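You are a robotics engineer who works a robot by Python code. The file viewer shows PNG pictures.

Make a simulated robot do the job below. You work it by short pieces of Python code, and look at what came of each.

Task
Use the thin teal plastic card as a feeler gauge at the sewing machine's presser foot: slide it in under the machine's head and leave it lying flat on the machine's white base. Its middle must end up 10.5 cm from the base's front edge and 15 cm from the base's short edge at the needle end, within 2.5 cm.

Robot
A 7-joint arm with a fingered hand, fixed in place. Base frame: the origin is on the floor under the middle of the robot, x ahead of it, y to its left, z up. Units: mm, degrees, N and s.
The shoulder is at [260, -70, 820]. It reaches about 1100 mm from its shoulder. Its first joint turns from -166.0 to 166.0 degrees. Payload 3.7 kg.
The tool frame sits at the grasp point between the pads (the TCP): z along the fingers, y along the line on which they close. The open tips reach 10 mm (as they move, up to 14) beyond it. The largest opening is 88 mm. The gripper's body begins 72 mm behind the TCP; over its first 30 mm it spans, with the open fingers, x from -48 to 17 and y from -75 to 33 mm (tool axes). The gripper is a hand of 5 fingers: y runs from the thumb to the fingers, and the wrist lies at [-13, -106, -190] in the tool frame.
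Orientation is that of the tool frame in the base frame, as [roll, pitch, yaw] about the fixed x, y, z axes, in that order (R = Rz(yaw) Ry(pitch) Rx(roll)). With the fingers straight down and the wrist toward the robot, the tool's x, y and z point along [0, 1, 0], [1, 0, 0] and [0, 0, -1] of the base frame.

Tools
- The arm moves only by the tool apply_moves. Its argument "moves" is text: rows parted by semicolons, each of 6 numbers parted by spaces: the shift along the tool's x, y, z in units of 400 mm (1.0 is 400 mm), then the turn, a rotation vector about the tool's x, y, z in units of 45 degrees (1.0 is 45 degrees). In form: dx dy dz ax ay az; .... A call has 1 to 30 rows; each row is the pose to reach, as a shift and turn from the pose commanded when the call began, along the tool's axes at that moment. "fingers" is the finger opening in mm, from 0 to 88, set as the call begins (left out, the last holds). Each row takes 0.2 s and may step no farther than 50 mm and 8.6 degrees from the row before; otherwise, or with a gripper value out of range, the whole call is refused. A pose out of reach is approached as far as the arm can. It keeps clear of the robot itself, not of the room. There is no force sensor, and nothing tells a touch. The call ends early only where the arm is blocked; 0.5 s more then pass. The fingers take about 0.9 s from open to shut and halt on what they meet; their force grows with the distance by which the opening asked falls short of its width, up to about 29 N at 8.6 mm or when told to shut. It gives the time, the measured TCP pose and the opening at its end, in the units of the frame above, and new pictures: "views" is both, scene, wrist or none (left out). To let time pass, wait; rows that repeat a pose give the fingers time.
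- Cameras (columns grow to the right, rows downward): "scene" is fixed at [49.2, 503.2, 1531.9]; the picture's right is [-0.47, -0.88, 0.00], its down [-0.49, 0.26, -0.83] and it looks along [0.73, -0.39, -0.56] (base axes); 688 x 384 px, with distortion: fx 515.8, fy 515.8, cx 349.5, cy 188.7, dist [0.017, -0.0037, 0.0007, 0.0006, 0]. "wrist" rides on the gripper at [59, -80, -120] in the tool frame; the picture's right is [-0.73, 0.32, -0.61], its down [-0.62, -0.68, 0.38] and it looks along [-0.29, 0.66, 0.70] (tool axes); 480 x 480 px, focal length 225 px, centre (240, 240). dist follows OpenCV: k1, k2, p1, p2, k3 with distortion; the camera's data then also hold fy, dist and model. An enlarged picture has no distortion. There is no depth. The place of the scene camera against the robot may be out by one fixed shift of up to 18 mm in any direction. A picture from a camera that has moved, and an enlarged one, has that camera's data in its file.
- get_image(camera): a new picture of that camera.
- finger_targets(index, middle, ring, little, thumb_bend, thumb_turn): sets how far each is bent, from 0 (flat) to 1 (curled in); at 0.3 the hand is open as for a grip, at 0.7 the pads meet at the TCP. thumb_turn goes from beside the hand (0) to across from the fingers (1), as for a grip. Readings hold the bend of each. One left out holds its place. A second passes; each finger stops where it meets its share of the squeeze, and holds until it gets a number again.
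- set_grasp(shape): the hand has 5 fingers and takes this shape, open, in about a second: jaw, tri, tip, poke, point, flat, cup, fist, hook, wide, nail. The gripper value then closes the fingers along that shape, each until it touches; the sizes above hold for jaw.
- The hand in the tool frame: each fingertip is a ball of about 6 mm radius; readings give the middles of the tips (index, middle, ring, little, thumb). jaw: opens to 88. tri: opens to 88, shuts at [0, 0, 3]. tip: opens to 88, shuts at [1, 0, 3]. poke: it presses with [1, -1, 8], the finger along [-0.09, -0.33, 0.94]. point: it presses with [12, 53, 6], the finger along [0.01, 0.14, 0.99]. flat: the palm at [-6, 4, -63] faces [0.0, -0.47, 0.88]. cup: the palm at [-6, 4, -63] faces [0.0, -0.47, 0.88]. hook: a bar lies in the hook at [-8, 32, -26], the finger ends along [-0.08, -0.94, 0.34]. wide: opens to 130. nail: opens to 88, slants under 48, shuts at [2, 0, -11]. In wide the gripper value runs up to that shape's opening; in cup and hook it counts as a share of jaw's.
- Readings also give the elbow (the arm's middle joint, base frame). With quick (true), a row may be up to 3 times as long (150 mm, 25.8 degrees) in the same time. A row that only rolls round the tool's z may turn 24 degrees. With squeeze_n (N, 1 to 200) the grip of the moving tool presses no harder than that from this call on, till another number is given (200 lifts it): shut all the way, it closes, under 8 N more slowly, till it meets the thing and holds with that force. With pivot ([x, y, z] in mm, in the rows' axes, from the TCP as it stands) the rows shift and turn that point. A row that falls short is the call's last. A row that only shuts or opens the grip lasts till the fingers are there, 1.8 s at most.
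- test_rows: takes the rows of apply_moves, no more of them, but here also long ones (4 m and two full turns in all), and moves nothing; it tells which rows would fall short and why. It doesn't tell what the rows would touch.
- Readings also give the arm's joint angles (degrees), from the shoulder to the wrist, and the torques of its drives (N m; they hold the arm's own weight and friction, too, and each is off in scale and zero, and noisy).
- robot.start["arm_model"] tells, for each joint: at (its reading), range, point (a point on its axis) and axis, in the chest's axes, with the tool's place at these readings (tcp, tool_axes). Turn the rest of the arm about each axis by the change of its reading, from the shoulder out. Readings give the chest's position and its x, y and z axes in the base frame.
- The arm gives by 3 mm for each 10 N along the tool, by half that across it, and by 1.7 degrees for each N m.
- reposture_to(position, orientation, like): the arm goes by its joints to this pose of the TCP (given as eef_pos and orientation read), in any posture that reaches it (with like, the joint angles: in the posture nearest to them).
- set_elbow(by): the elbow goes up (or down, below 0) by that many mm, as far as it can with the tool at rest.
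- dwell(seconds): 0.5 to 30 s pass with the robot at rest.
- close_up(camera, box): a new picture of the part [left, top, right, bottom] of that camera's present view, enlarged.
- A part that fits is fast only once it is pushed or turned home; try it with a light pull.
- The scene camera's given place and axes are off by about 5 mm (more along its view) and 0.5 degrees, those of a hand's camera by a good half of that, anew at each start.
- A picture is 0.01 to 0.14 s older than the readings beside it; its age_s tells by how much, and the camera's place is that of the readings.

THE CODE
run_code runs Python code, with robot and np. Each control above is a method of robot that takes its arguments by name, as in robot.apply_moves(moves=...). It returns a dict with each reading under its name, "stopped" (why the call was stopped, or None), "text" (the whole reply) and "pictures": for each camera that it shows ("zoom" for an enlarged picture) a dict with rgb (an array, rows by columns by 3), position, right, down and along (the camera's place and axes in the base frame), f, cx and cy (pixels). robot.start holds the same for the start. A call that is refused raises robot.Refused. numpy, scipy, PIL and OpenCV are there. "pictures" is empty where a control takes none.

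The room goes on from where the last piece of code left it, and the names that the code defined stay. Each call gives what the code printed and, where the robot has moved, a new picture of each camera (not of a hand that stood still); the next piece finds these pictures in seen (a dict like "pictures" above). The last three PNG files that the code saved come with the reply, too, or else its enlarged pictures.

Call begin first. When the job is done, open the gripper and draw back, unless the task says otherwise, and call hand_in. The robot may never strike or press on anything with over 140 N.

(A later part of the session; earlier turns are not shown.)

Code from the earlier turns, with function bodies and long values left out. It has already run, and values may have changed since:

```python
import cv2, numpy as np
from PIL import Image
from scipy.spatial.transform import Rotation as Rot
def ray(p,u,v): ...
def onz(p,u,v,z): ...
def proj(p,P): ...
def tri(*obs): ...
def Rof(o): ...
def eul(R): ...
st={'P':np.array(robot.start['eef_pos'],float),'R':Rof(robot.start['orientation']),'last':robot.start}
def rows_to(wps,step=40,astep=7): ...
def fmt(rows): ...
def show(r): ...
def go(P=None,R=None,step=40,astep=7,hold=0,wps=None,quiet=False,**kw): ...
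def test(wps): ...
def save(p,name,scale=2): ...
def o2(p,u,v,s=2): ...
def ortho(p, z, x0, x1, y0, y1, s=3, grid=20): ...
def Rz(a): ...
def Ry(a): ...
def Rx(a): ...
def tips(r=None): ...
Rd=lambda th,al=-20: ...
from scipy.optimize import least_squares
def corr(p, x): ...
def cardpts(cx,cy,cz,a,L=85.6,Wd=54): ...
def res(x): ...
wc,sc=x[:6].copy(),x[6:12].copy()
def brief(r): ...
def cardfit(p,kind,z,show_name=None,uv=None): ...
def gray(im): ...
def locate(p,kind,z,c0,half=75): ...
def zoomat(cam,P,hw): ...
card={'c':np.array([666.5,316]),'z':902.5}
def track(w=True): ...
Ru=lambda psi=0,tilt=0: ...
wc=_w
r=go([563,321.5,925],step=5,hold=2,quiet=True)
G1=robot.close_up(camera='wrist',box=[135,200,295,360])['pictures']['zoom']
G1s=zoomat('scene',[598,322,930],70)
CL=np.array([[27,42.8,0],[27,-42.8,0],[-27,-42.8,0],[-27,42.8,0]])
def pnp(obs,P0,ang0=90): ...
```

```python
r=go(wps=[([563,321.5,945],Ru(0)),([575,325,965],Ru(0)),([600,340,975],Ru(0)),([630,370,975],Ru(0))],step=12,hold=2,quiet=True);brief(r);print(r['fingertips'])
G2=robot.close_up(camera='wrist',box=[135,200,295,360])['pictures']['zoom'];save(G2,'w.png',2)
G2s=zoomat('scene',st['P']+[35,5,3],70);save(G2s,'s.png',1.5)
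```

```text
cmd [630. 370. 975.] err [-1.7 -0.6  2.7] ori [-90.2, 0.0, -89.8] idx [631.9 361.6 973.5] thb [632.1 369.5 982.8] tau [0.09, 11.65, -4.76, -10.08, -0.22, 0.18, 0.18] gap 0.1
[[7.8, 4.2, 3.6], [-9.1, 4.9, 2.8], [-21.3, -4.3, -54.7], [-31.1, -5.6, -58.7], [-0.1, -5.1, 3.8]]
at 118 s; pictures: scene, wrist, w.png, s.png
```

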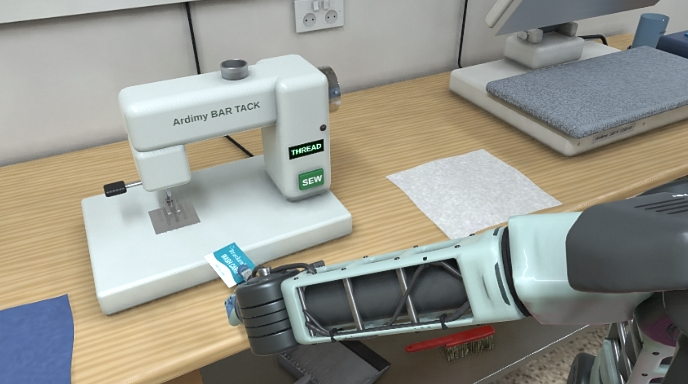

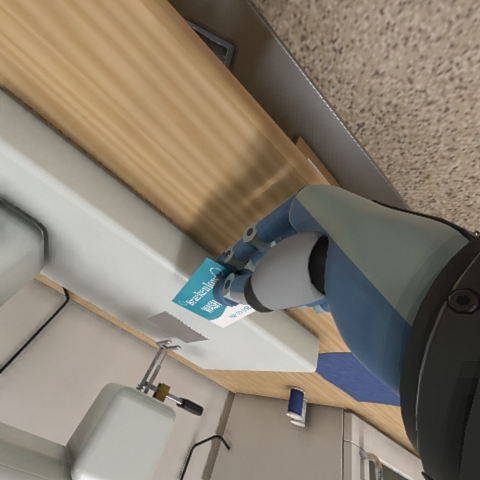

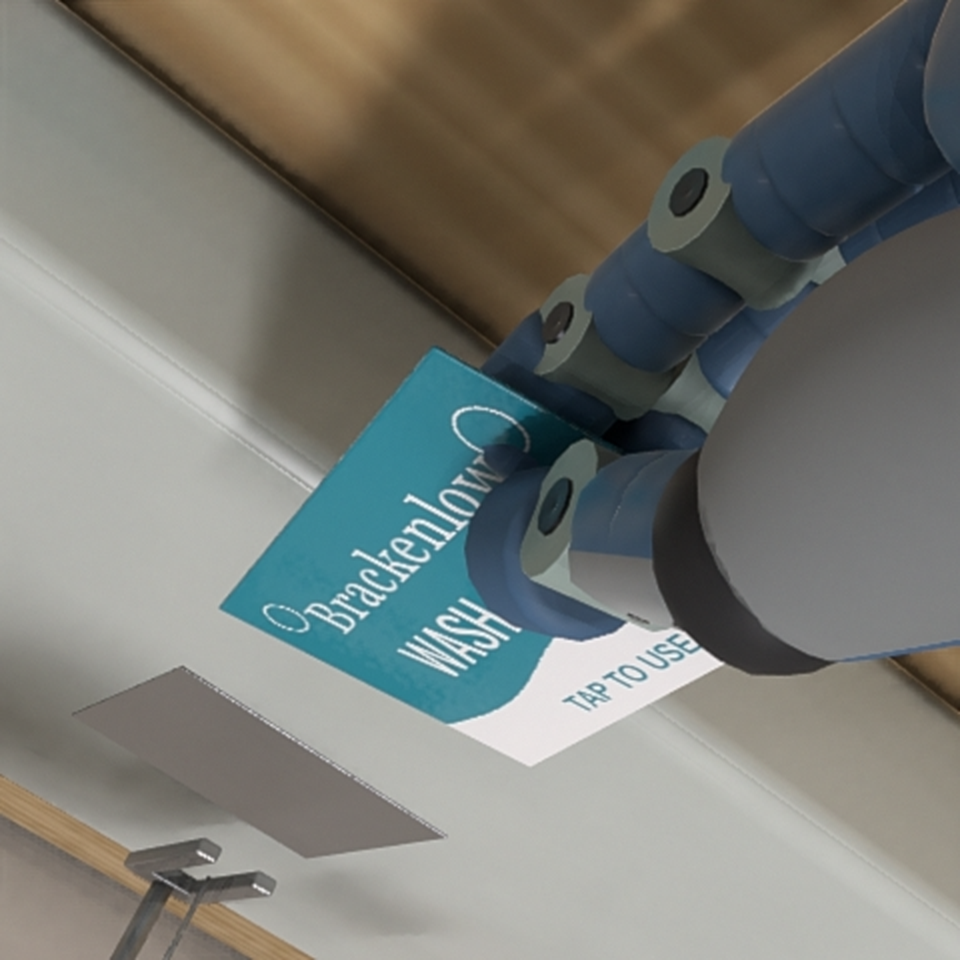

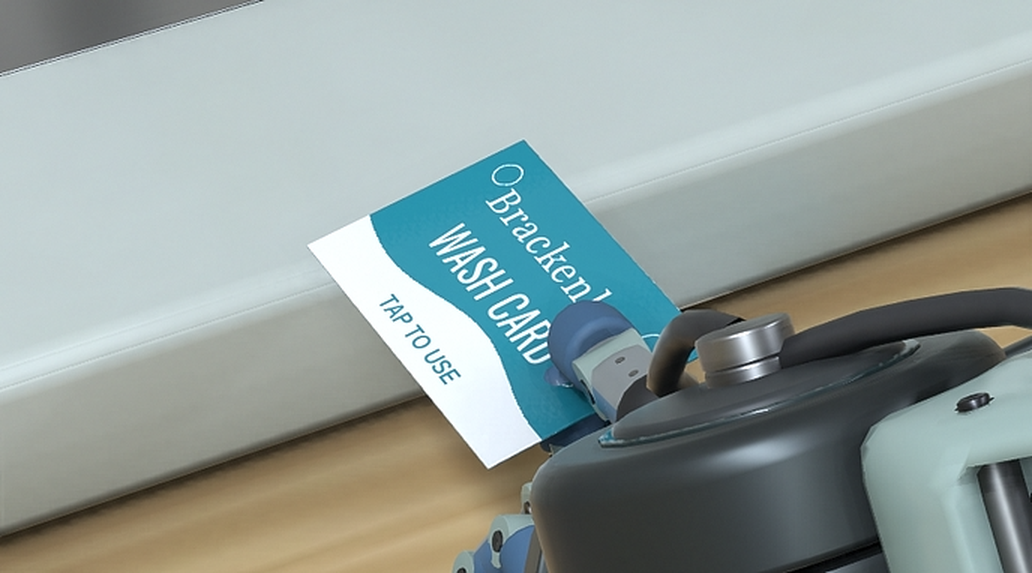

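```python
for zz in (951,953,955):
    c=np.array([onz(corr(G2,wc),*o2(G2,u,v)[1:],zz) for u,v in [(181,666),(446,836),(307,857),(73,714)]]);print(zz,c.mean(0),np.linalg.norm(c-np.roll(c,1,0),axis=1))
Rp=Ry(1.8)@Rx(2.3)@Ru(-10)
r=go([685,423,966],Rp,step=10,astep=2,hold=3,quiet=True);brief(r)
G3=robot.close_up(camera='wrist',box=[120,215,300,395])['pictures']['zoom'];save(G3,'w.png',2)
G3s=zoomat('scene',st['P']+[45,5,3],70);save(G3s,'s.png',1.5)
Image.fromarray(ortho(corr(G3,wc),952.5,680,920,340,500,4,10)).save('o.png')
```

```text
951 [864.8 428.4 951. ] [76.3 79.5 76.5 79. ]
953 [858.  426.2 953. ] [74.9 77.9 75.  77.5]
955 [851.3 424.  955. ] [73.4 76.4 73.6 76. ]
cmd [685. 423. 966.] err [-0.4  0.9  3.7] ori [-92.1, 1.9, -99.9] idx [686.7 416.4 965.4] thb [688.5 423.2 974.7] tau [-0.75, 20.5, -6.27, -9.54, -0.38, -0.05, 0.18] gap 0.1
at 121 s; pictures: scene, wrist, w.png, s.png, o.png
```

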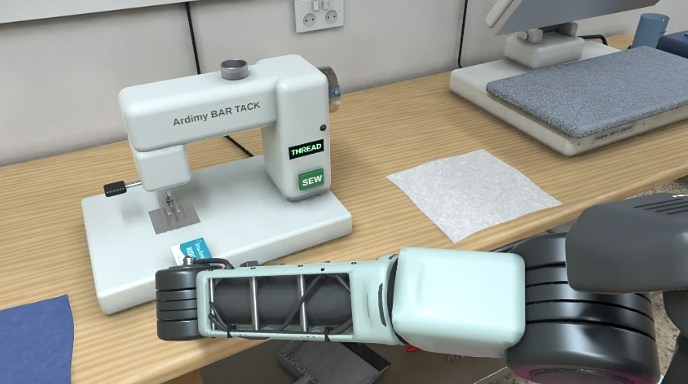

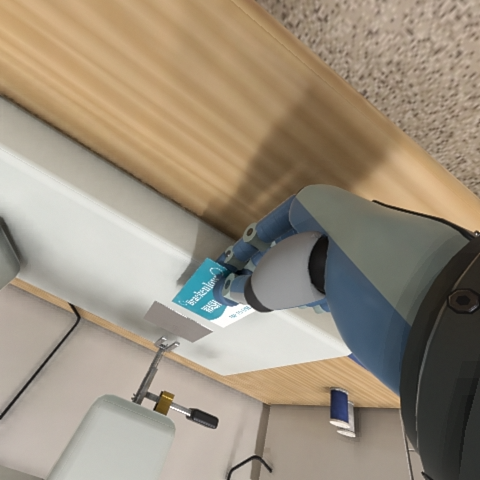

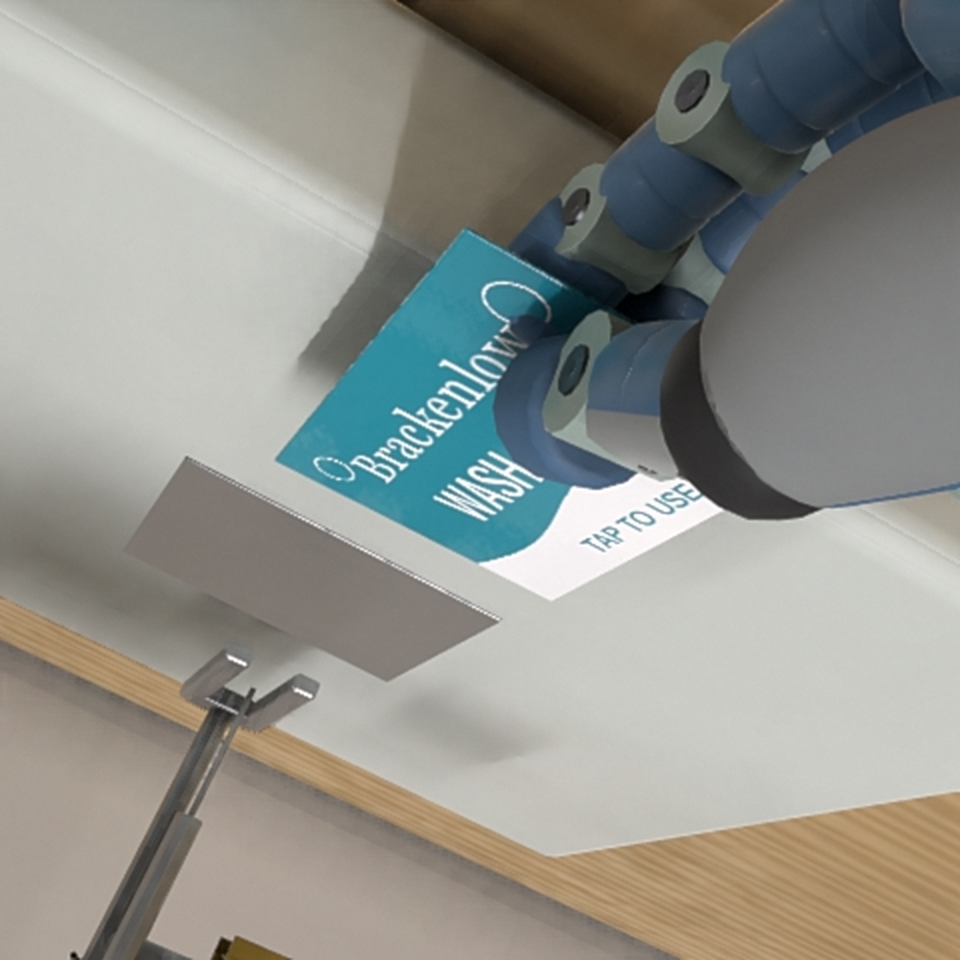

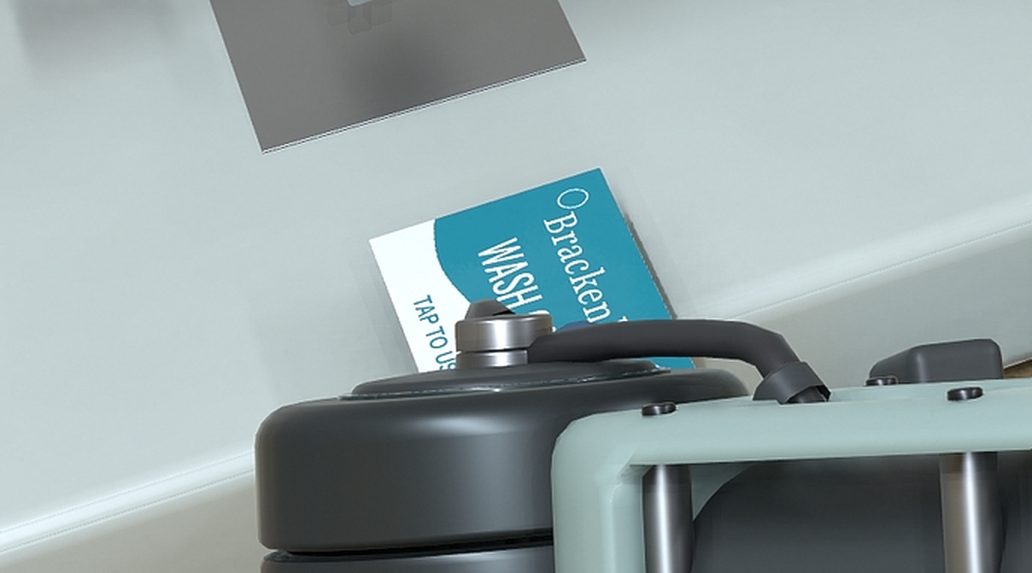

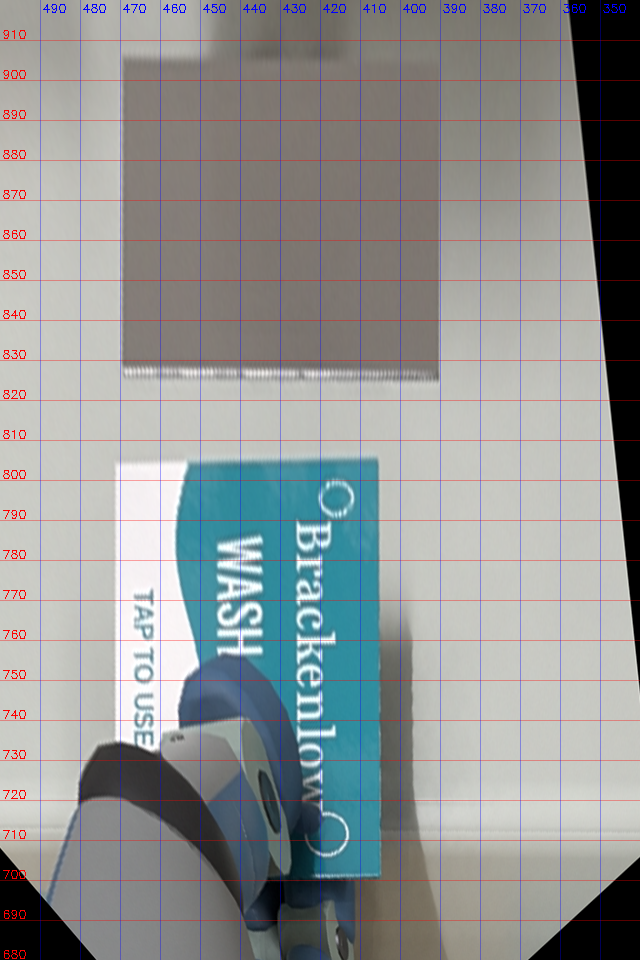

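```python
r=go([702,423,960],step=5,hold=1,quiet=True);brief(r)
r=go([702,423,952],step=3,hold=2,quiet=True);brief(r)
r=go([702,423,949.3],step=2,hold=2,quiet=True);brief(r)
G4=robot.close_up(camera='wrist',box=[130,210,290,370])['pictures']['zoom'];save(G4,'w.png',2)
G4s=zoomat('scene',st['P']+[45,5,3],70);save(G4s,'s.png',1.5)
```

```text
cmd [702. 423. 960.] err [-1.   2.8  0.9] ori [-92.5, 1.9, -100.2] idx [703.  418.3 956.6] thb [704.9 425.  965.8] tau [-0.58, 20.99, -6.44, -9.51, -0.37, -0.1, 0.11] gap 0.1
cmd [702. 423. 952.] err [-1.5  1.1  3.5] ori [-92.5, 1.9, -100.0] idx [702.5 416.6 951.2] thb [704.4 423.3 960.4] tau [0.1, 20.69, -6.12, -9.45, -0.21, -0.05, 0.12] gap 0.1
cmd [702.  423.  949.3] err [-0.7 -0.1  3.2] ori [-92.4, 1.9, -100.0] idx [703.6 415.2 947.9] thb [705.2 422.1 957.4] tau [-0.35, 20.56, -6.43, -9.33, -0.31, 0.09, 0.2] gap 0.1
at 124 s; pictures: scene, wrist, w.png, s.png
```

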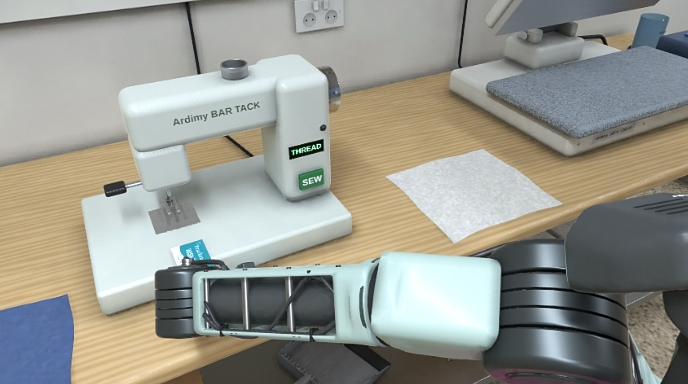

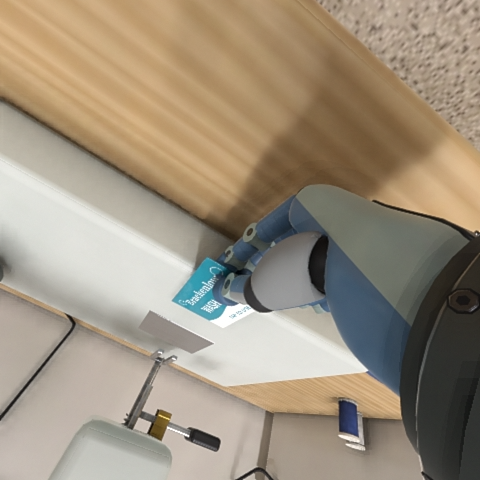

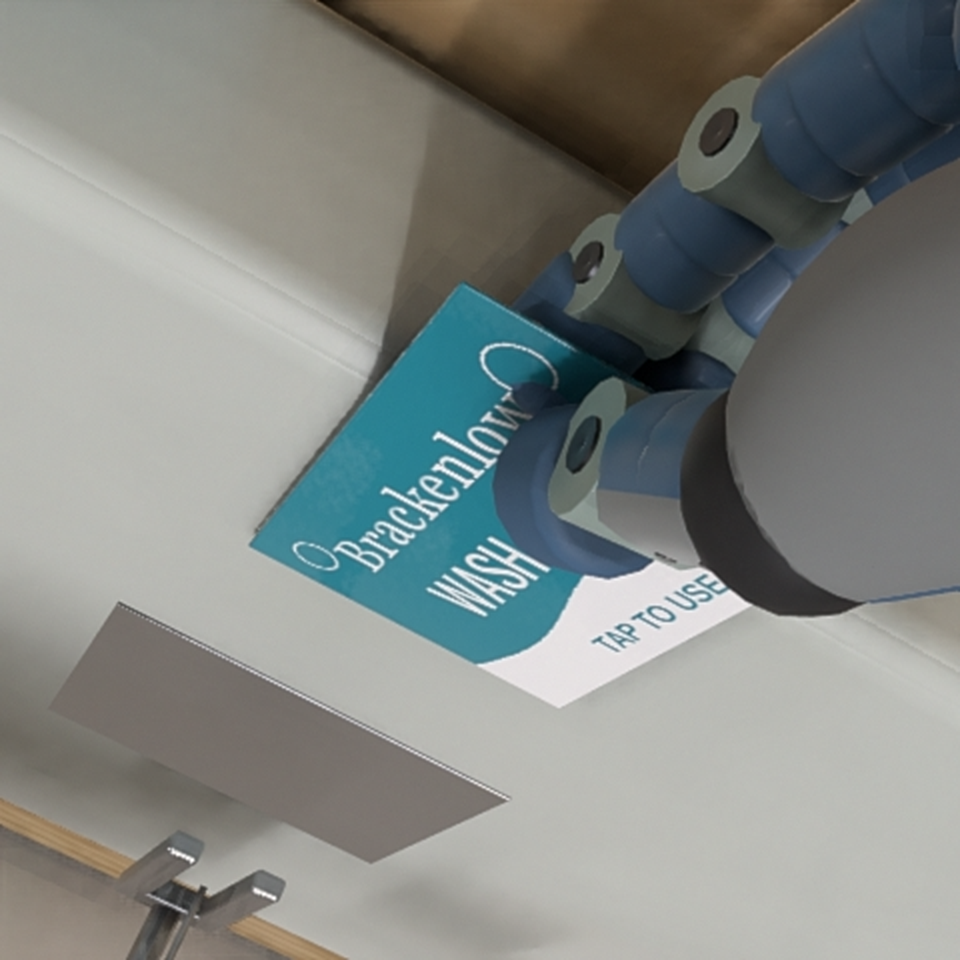

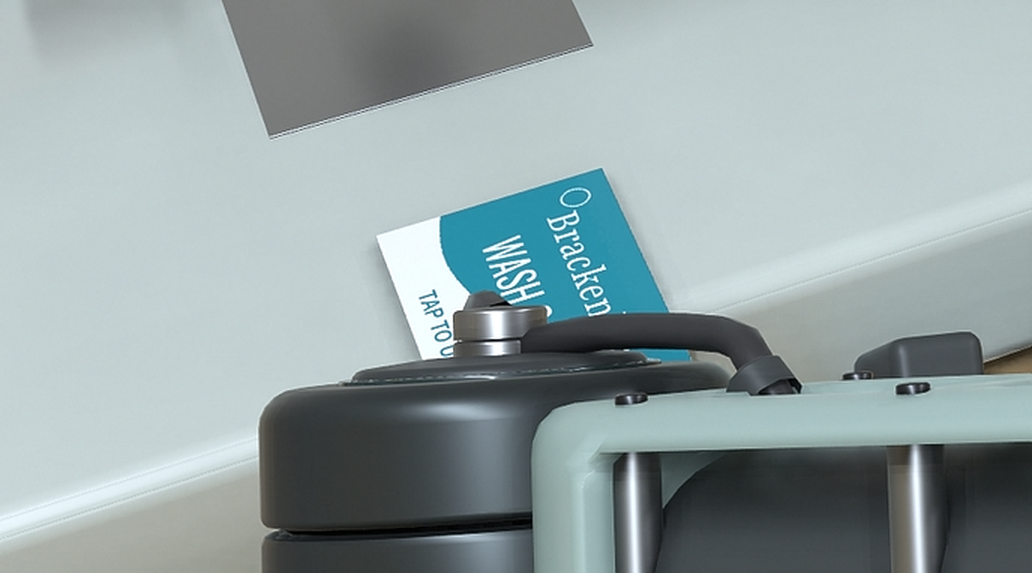

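```python
r=go([702,423,948.0],step=2,hold=2,quiet=True);brief(r)
r=go(hold=3,quiet=True,fingers=6);brief(r)
r=go(hold=3,quiet=True,fingers=16);brief(r)
card['c']=np.array([737,428.]);card['z']=951.8;track()
save(card['s'],'s.png',1.5);save(card['w'],'w.png',2)
```

```text
cmd [702. 423. 948.] err [-1.6  1.4  3.3] ori [-92.4, 1.9, -100.1] idx [702.7 416.7 946.7] thb [704.3 423.6 956.2] tau [-0.15, 21.16, -6.26, -9.49, -0.28, 0.05, 0.17] gap 0.1
cmd [702. 423. 948.] err [-1.6  1.4  3.4] ori [-92.5, 1.9, -100.2] idx [703.1 417.1 942. ] thb [702.1 423.6 961.1] tau [-0.53, 21.06, -6.17, -9.67, -0.32, 0.01, 0.16] gap 6.4
cmd [702. 423. 948.] err [-1.6  1.4  3.4] ori [-92.5, 1.9, -100.2] idx [702.6 417.4 937. ] thb [703.2 423.4 965.5] tau [-0.31, 21.16, -6.51, -9.63, -0.24, -0.01, 0.2] gap 15.7
   card scene {'c': array([738.1, 426.9]), 'ang': np.float64(90.5), 'scale': np.float64(0.999), 'n': 72} 
        wrist {'c': array([731.9, 428.5]), 'ang': np.float64(90.4), 'scale': np.float64(0.989), 'n': 60}
at 128 s; pictures: scene, wrist, s.png, w.png
```

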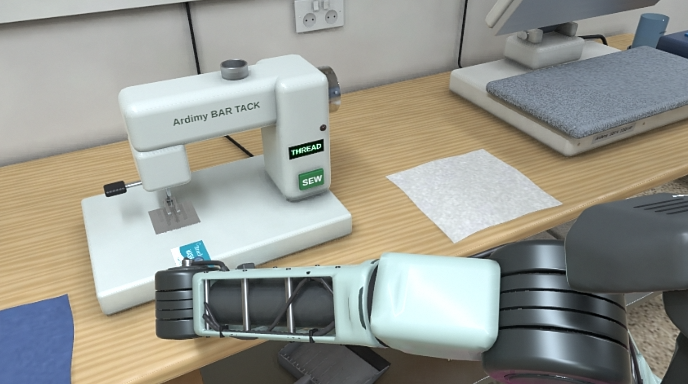

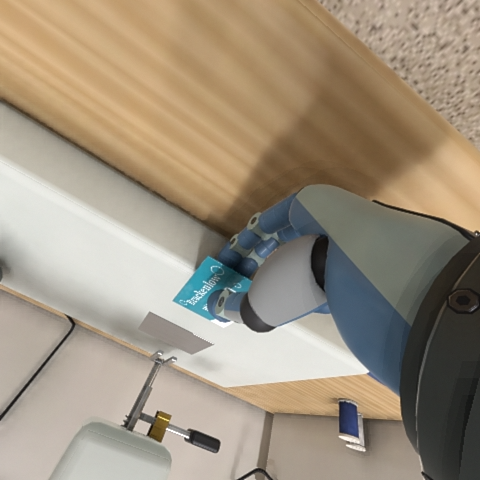

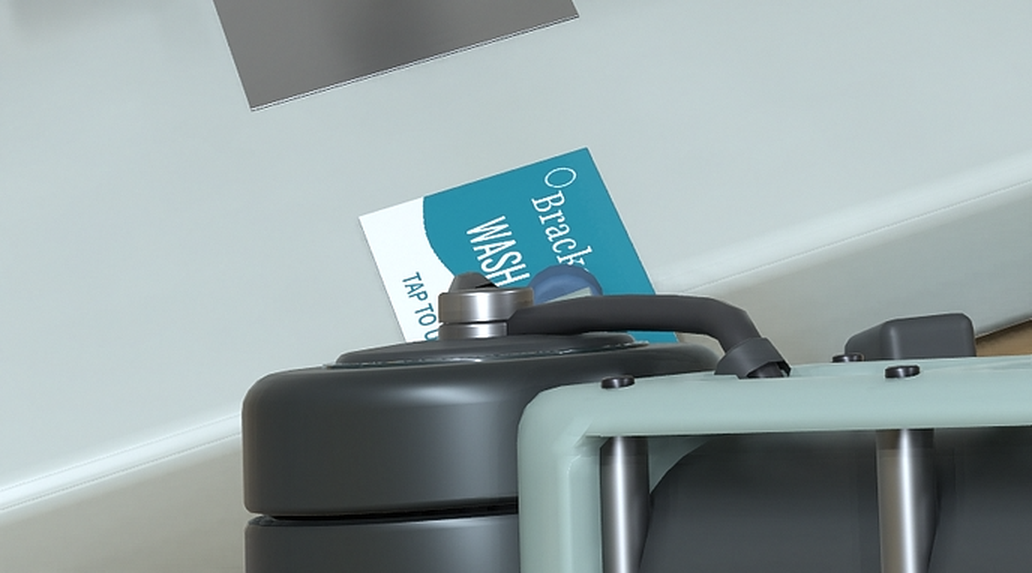

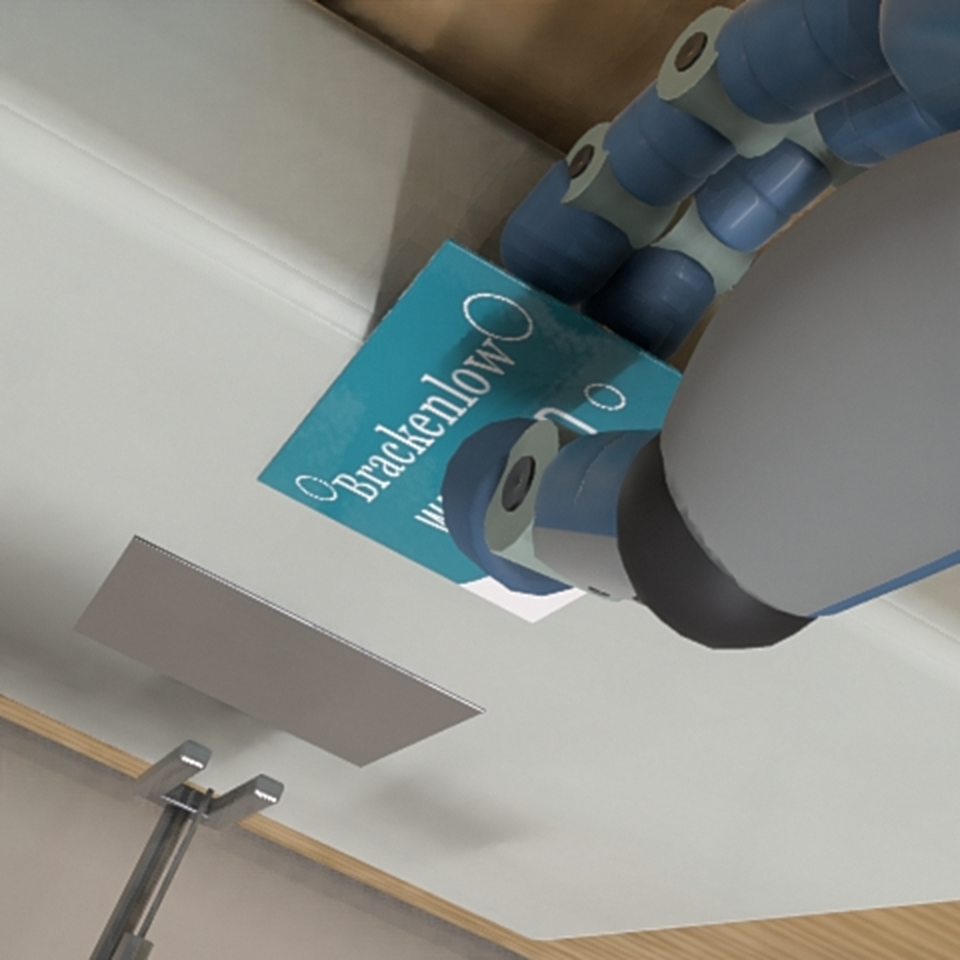

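```python
r=go([674,423,948],step=6,hold=1,quiet=True);brief(r)
r=go([674,426.5,963],Ru(0),step=5,astep=3,hold=2,quiet=True);brief(r);print(tips()[:2]);track()
r=go([692,426.5,963],step=3,hold=2,quiet=True);brief(r);print(tips()[:2]);track()
save(card['s'],'s.png',1.5);save(card['w'],'w.png',2)
```

```text
cmd [674. 423. 948.] err [-2.1  2.1  4.4] ori [-92.4, 1.9, -100.2] idx [674.1 418.1 938. ] thb [674.7 424.1 966.5] tau [-0.5, 20.51, -6.47, -9.34, -0.4, 0.12, 0.15] gap 15.7
cmd [674.  426.5 963. ] err [-1.   2.2  2.7] ori [-90.4, 0.2, -90.0] idx [676.9 421.7 951.6] thb [675.4 428.7 979.9] tau [-0.42, 17.89, -5.56, -9.9, -0.21, 0.05, 0.22] gap 15.7
[[676.9 421.7 951.6]
 [675.6 436.  951.5]]
   card scene {'c': array([737.9, 426.9]), 'ang': np.float64(90.5), 'scale': np.float64(1.005), 'n': 134} 
        wrist {'c': array([732.1, 428.6]), 'ang': np.float64(90.2), 'scale': np.float64(0.993), 'n': 99}
cmd [692.  426.5 963. ] err [-1.2  0.4  2.4] ori [-90.4, 0.2, -90.0] idx [694.7 419.9 951.3] thb [693.2 426.9 979.6] tau [-0.59, 18.43, -6.07, -9.65, -0.26, 0.0, 0.24] gap 15.7
[[694.7 419.9 951.3]
 [693.4 434.2 951.2]]
   card scene {'c': array([748.3, 427.2]), 'ang': np.float64(92.5), 'scale': np.float64(1.005), 'n': 101} 
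        wrist {'c': array([743.8, 430.4]), 'ang': np.float64(92.2), 'scale': np.float64(1.002), 'n': 94}
at 133 s; pictures: scene, wrist, s.png, w.png
```

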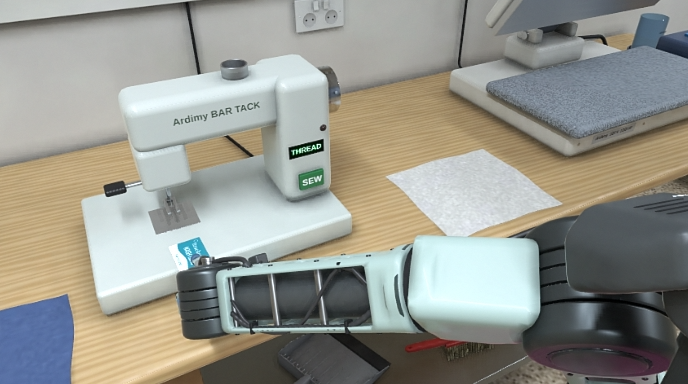

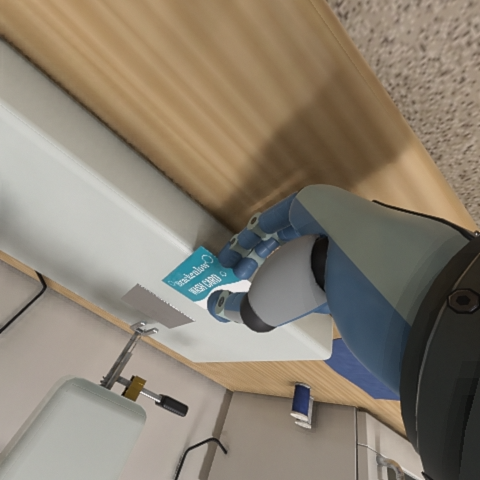

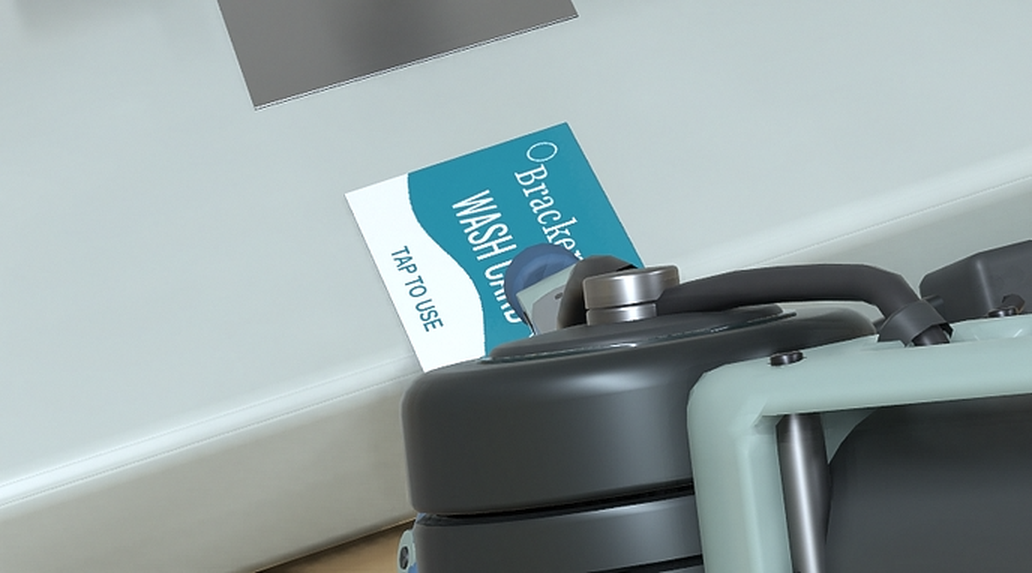

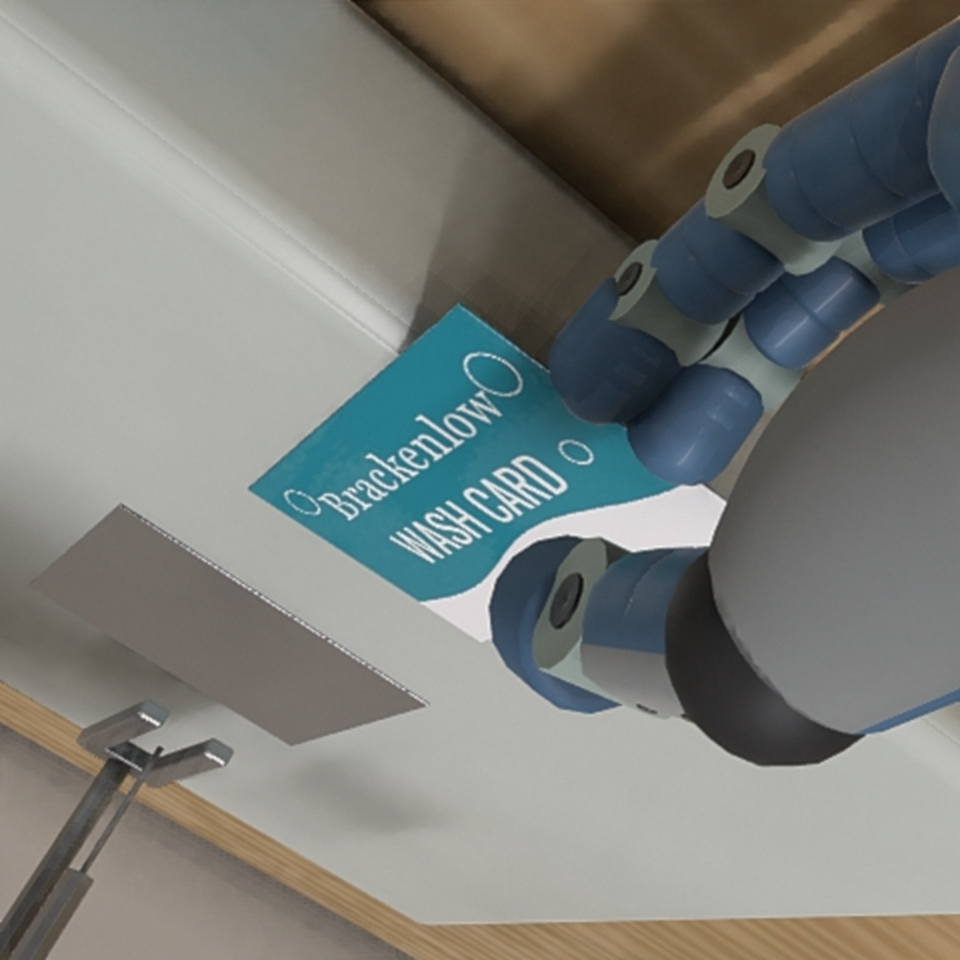

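```python
r=go([703,427.5,963.5],step=3,hold=2,quiet=True);brief(r);track()
r=go(wps=[([685,427,965],Ru(0)),([640,425,1010],Ru(0)),([620,420,1040],Ru(0))],step=15,hold=1,quiet=True);brief(r)
Rs=Rd(90,-30)
test([([620,420,1040],Rs),([725,428,1000],Rs),([725,428,957],Rs),([780,428,957],Rs)])
track(w=False)
```

```text
cmd [703.  427.5 963.5] err [-1.2  0.4  3.8] ori [-90.4, 0.2, -90.1] idx [705.7 420.9 953.2] thb [704.2 427.8 981.5] tau [-0.99, 18.92, -6.12, -9.88, -0.29, -0.08, 0.19] gap 15.7
   card scene {'c': array([758.8, 427.8]), 'ang': np.float64(93.7), 'scale': np.float64(1.005), 'n': 103} 
        wrist {'c': array([755.2, 430.2]), 'ang': np.float64(93.3), 'scale': np.float64(1.003), 'n': 111}
cmd [ 620.  420. 1040.] err [-1.8  0.3  4.2] ori [-90.4, 0.2, -90.0] idx [ 622.1  413.3 1030.1] thb [ 620.6  420.3 1058.4] tau [-0.35, 13.9, -4.66, -10.72, -0.42, 0.1, 0.23] gap 15.7
every row is in reach
fingertips at the last pose, as now bent (base frame): [[775.0, 443.0, 953.0], [787.0, 443.0, 961.0], [774.0, 423.0, 1010.0], [779.0, 422.0, 1020.0], [780.0, 415.0, 958.0]]
   card scene {'c': array([758.8, 427.8]), 'ang': np.float64(93.6), 'scale': np.float64(1.005), 'n': 119} 
        wrist None
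at 136 s; pictures: scene, wrist, 289_zoom.png, 291_zoom.png, 295_zoom.png
```

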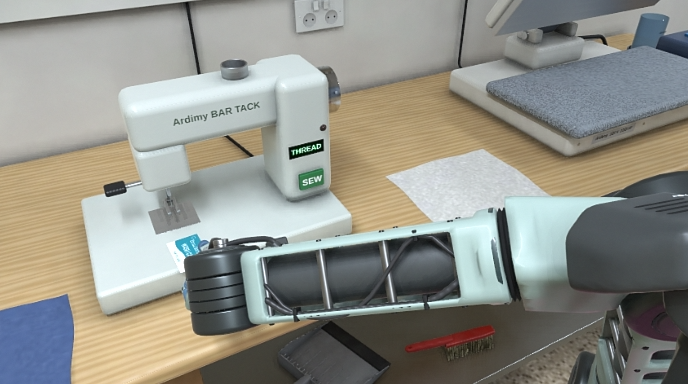

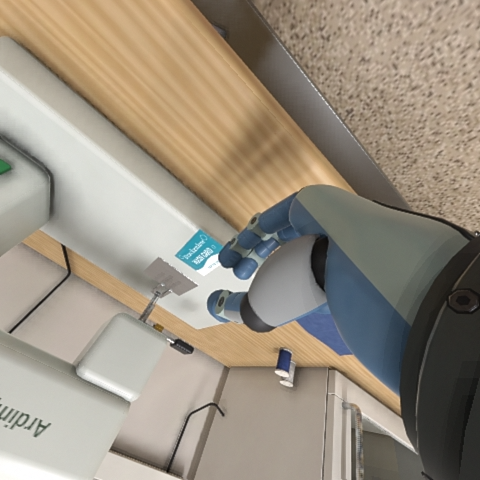

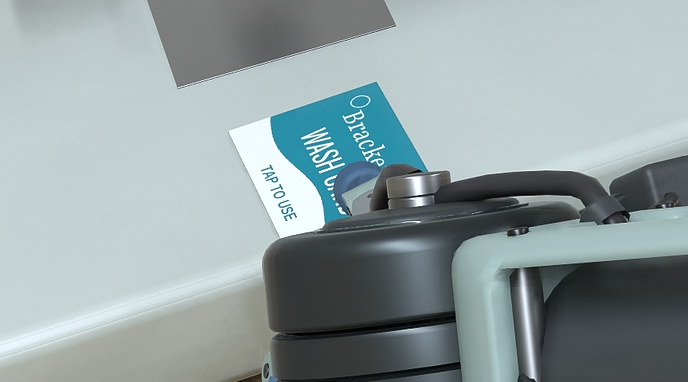

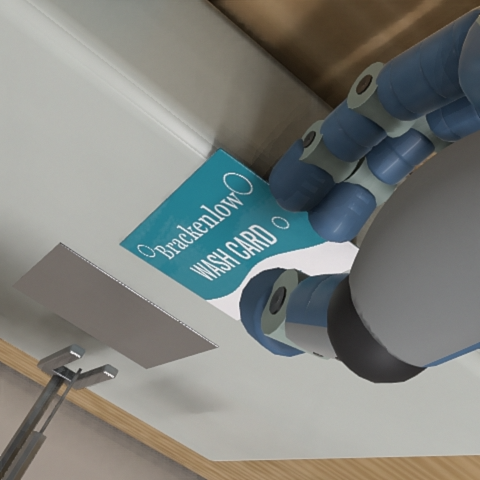

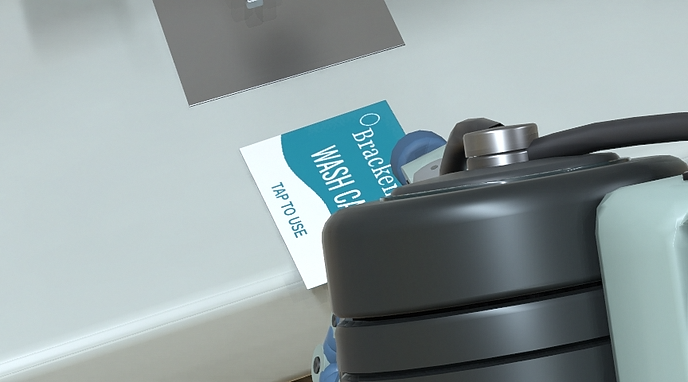

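```python
r=go([620,420,1040],Rs,astep=6,hold=1)
r=robot.set_grasp(shape='tip')
r=go([690,426,1005],step=20,hold=3,fingers=18,squeeze_n=200,quiet=True);brief(r)
r=go([729,427,975],step=10,hold=2,quiet=True);brief(r);track()
save(card['s'],'s.png',1.5);save(card['w'],'w.png',2)
```

```text
t 140.6 pos [620.3, 420.3, 1042.6] ori [179.6, 29.7, 179.9] gap 15.7 stopped None | cmd [ 620.  420. 1040.] [180.  30. 180.]
   q [64.9, -5.4, 115.0, 102.9, 16.8, 29.4, -59.0] tau [-0.6, 7.53, -0.92, -11.48, 0.28, -0.39, 0.2] elbow [266.5, -0.1, 1283.0]
cmd [ 690.  426. 1005.] err [ 0.  -0.7  3.2] ori [179.7, 29.8, 180.0] idx [ 689.5  436.4 1005.7] thb [ 690.9  413.2 1006.4] tau [-0.41, 14.43, -2.37, -11.4, 0.43, -0.39, 0.23] gap 16.4
cmd [729. 427. 975.] err [-0.8  0.4  2.1] ori [179.7, 29.8, 180.0] idx [730.  442.6 974.1] thb [729.8 411.4 974.1] tau [-0.11, 16.6, -3.17, -10.65, 0.54, -0.33, 0.21] gap 17.8
   card scene {'c': array([758.7, 427.9]), 'ang': np.float64(93.4), 'scale': np.float64(1.008), 'n': 92} 
        wrist {'c': array([758.4, 429.4]), 'ang': np.float64(93.2), 'scale': np.float64(1.027), 'n': 97}
at 145 s; pictures: scene, wrist, s.png, w.png
```

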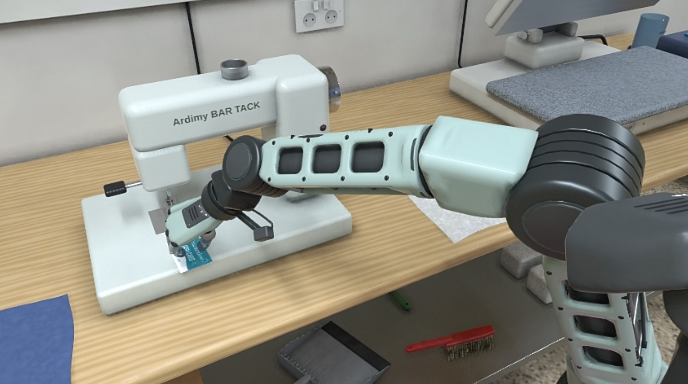

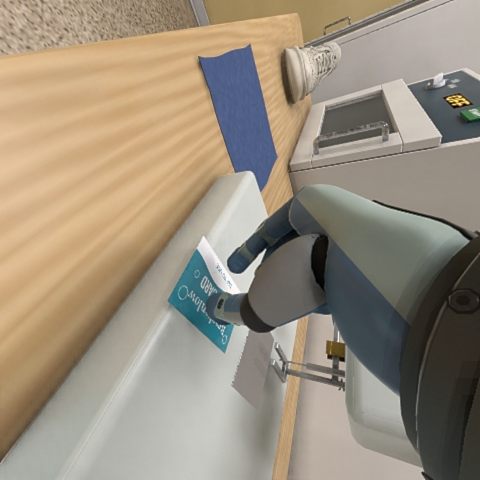

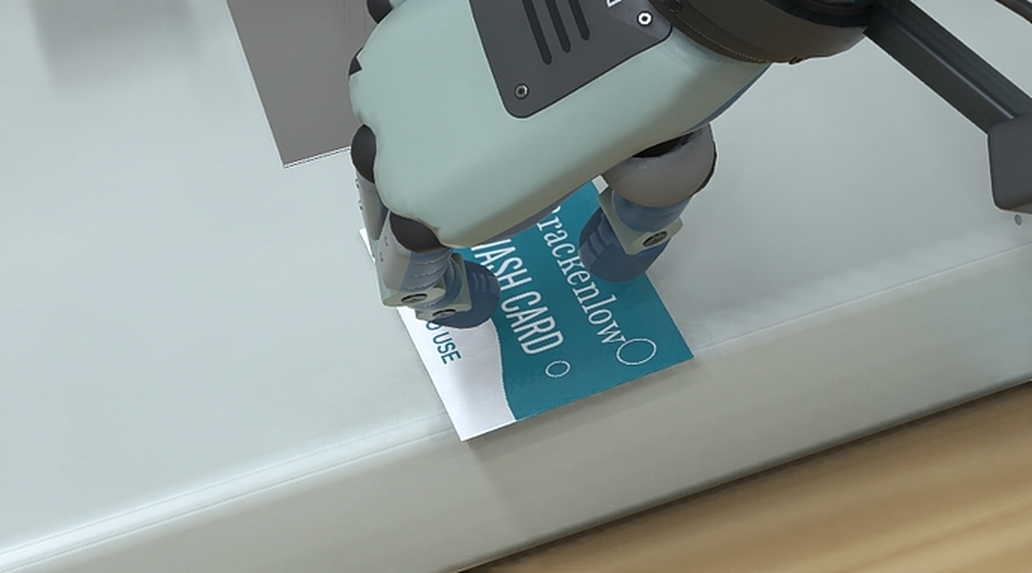

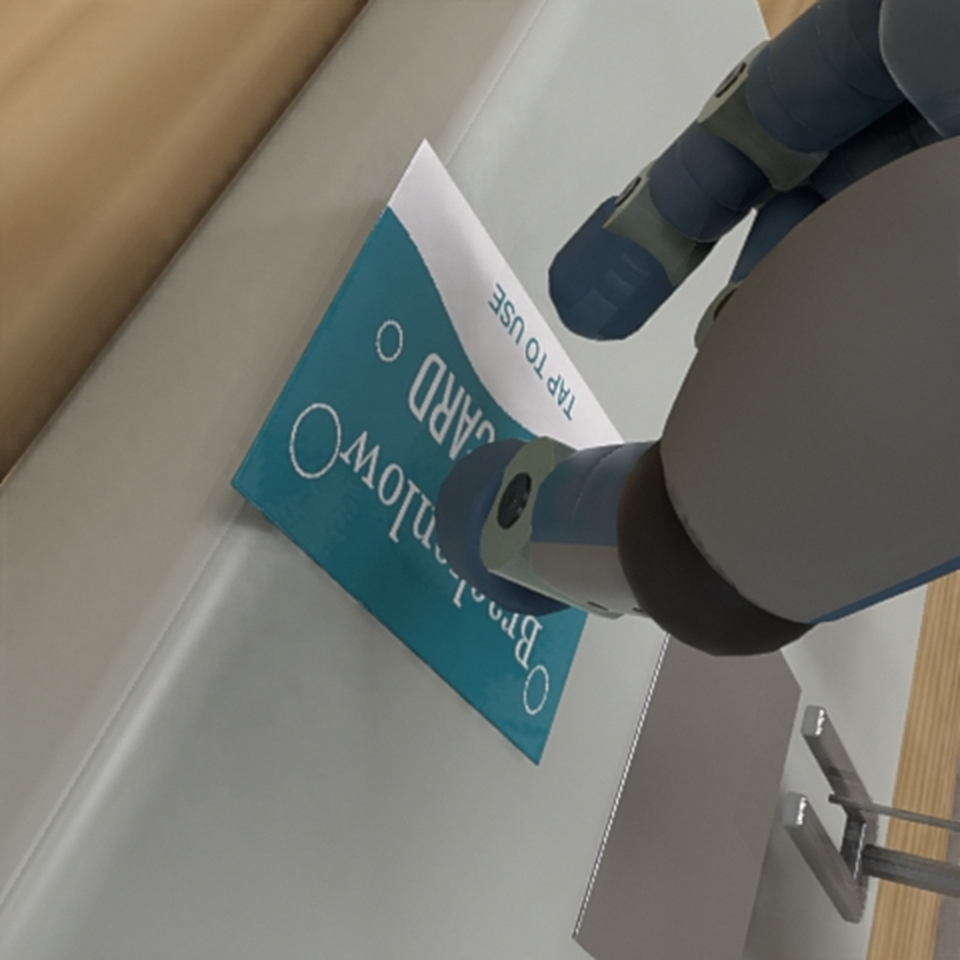

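```python
r=go([731,427,963],step=5,hold=1,quiet=True);brief(r)
for z in (959.5,958,956.7):
    r=go([731,427,z],step=3,hold=2,quiet=True);brief(r)
r=go([745,427,956.7],step=2.5,hold=2,quiet=True);brief(r);track()
save(card['s'],'s.png',1.5);save(card['w'],'w.png',2)
```

```text
cmd [731. 427. 963.] err [-0.4  1.8  2.8] ori [179.7, 29.8, 180.0] idx [732.4 444.  962.8] thb [732.2 412.8 962.8] tau [-0.04, 17.16, -3.15, -10.73, 0.59, -0.31, 0.15] gap 17.8
cmd [731.  427.  959.5] err [-0.5  0.2  4.1] ori [179.7, 29.8, 180.0] idx [732.3 442.4 960.6] thb [732.1 411.2 960.6] tau [0.3, 16.95, -4.02, -11.24, 0.46, -0.26, 0.26] gap 17.8
cmd [731. 427. 958.] err [-1.1  1.1  2.8] ori [179.7, 29.8, 180.0] idx [731.7 443.3 957.8] thb [731.5 412.1 957.8] tau [-0.23, 16.94, -4.24, -10.84, 0.48, -0.19, 0.27] gap 17.8
cmd [731.  427.  956.7] err [-1.5  1.   3.7] ori [179.7, 29.8, 180.0] idx [731.3 443.2 957.4] thb [732.7 412.4 958.2] tau [-0.87, 15.7, -3.55, -10.11, 0.4, 0.01, 0.3] gap 17.9
cmd [745.  427.  956.7] err [-1.6  0.4  3.5] ori [179.7, 29.8, 180.0] idx [743.3 437.6 958.2] thb [744.2 417.3 959.7] tau [-0.28, 16.4, -3.33, -9.82, 0.59, -0.14, 0.26] gap 16.8
   card scene {'c': array([772.1, 428.7]), 'ang': np.float64(92.9), 'scale': np.float64(1.008), 'n': 27} 
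        wrist {'c': array([768.1, 429.2]), 'ang': np.float64(92.7), 'scale': np.float64(1.0), 'n': 36}
at 150 s; pictures: scene, wrist, s.png, w.png
```

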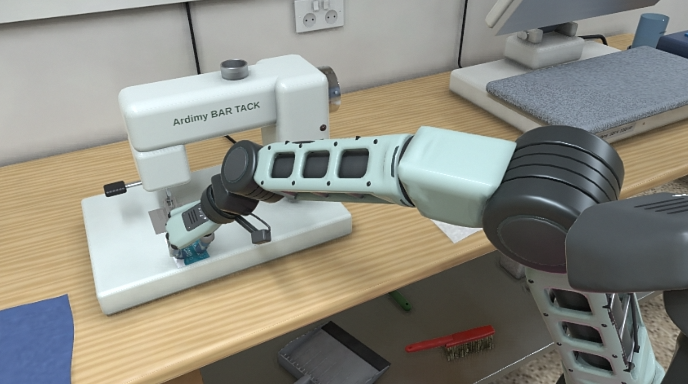

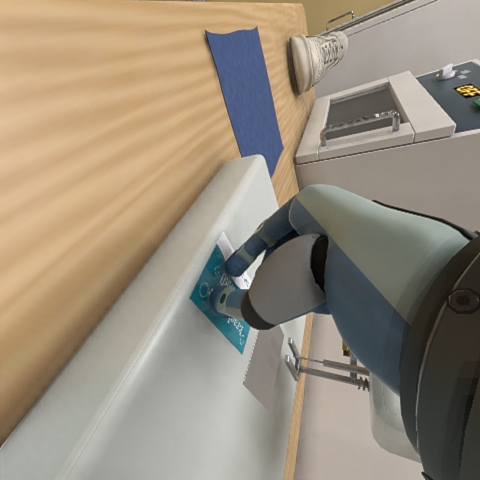

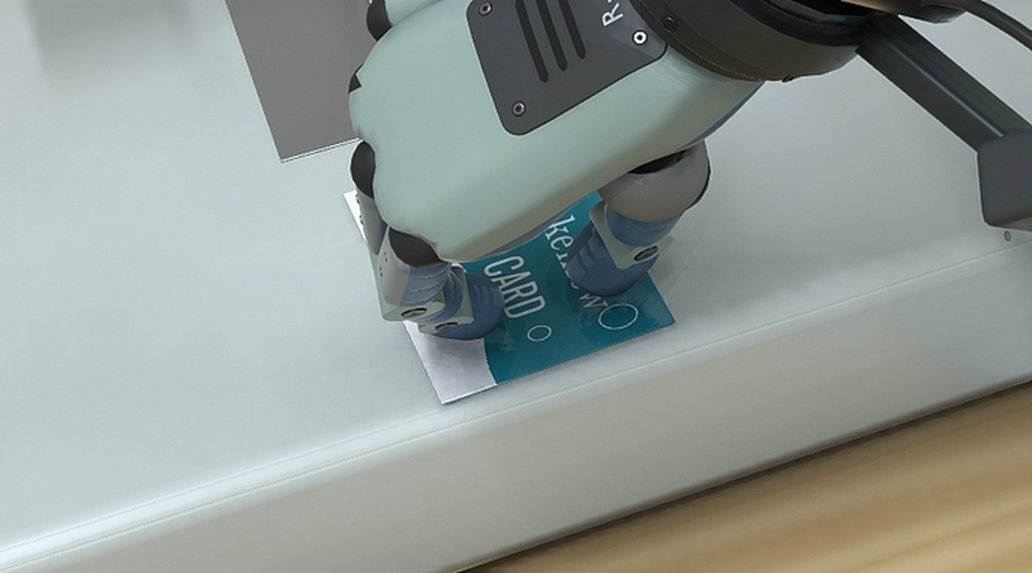

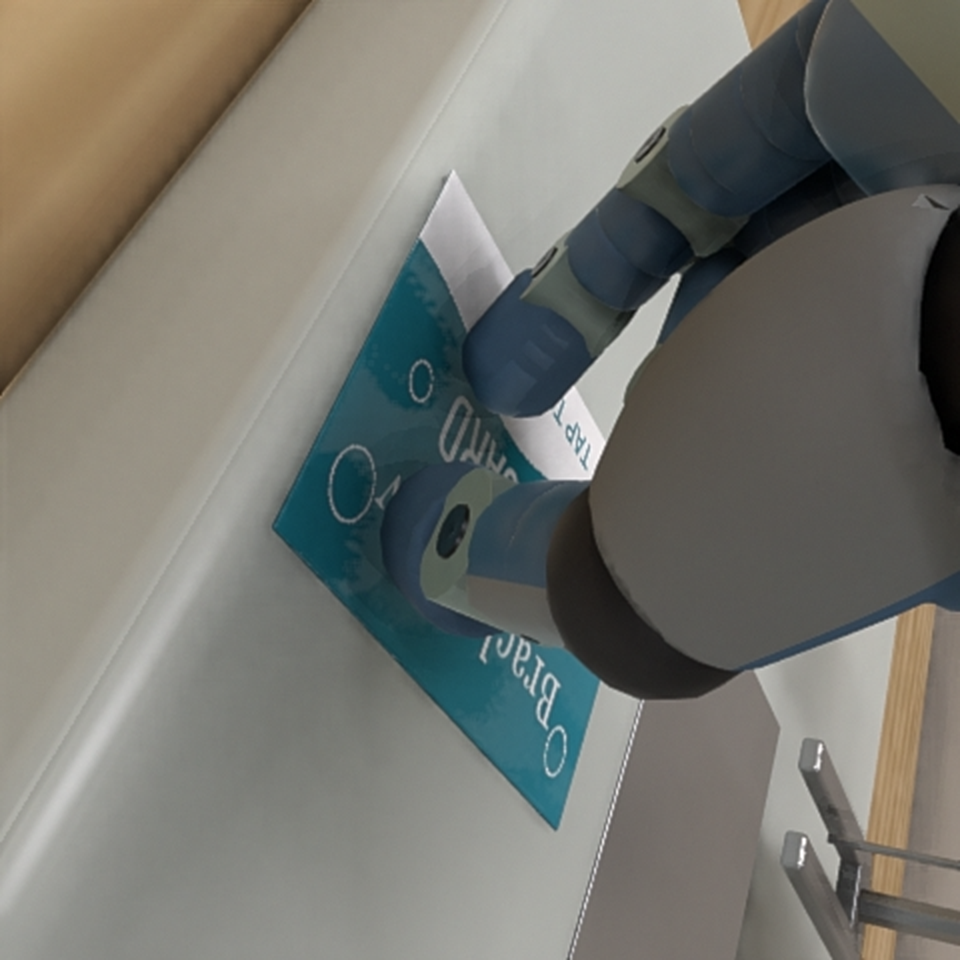

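```python
for xx in (756,766):
    r=go([xx,427,956.7],step=2,hold=2,quiet=True);brief(r);track()
save(card['s'],'s.png',1.5);save(card['w'],'w.png',2)
```

```text
cmd [756.  427.  956.7] err [-1.2  1.6  4.2] ori [179.6, 29.8, 179.9] idx [755.3 441.8 957.4] thb [755.6 414.3 959.5] tau [-0.07, 16.67, -3.69, -8.73, 0.44, -0.05, 0.22] gap 15.6
   card scene {'c': array([781.4, 430.5]), 'ang': np.float64(93.0), 'scale': np.float64(1.009), 'n': 25} 
        wrist {'c': array([779.5, 431.9]), 'ang': np.float64(92.9), 'scale': np.float64(1.01), 'n': 42}
cmd [766.  427.  956.7] err [-0.7  1.5  3.9] ori [179.6, 29.8, 179.9] idx [766.8 442.1 957.5] thb [766.1 414.2 959.2] tau [-0.22, 17.12, -3.7, -9.31, 0.37, -0.05, 0.3] gap 15.7
   card scene {'c': array([791. , 429.8]), 'ang': np.float64(92.3), 'scale': np.float64(1.008), 'n': 22} 
        wrist {'c': array([790.1, 431.9]), 'ang': np.float64(92.3), 'scale': np.float64(1.029), 'n': 45}
at 154 s; pictures: scene, wrist, s.png, w.png
```

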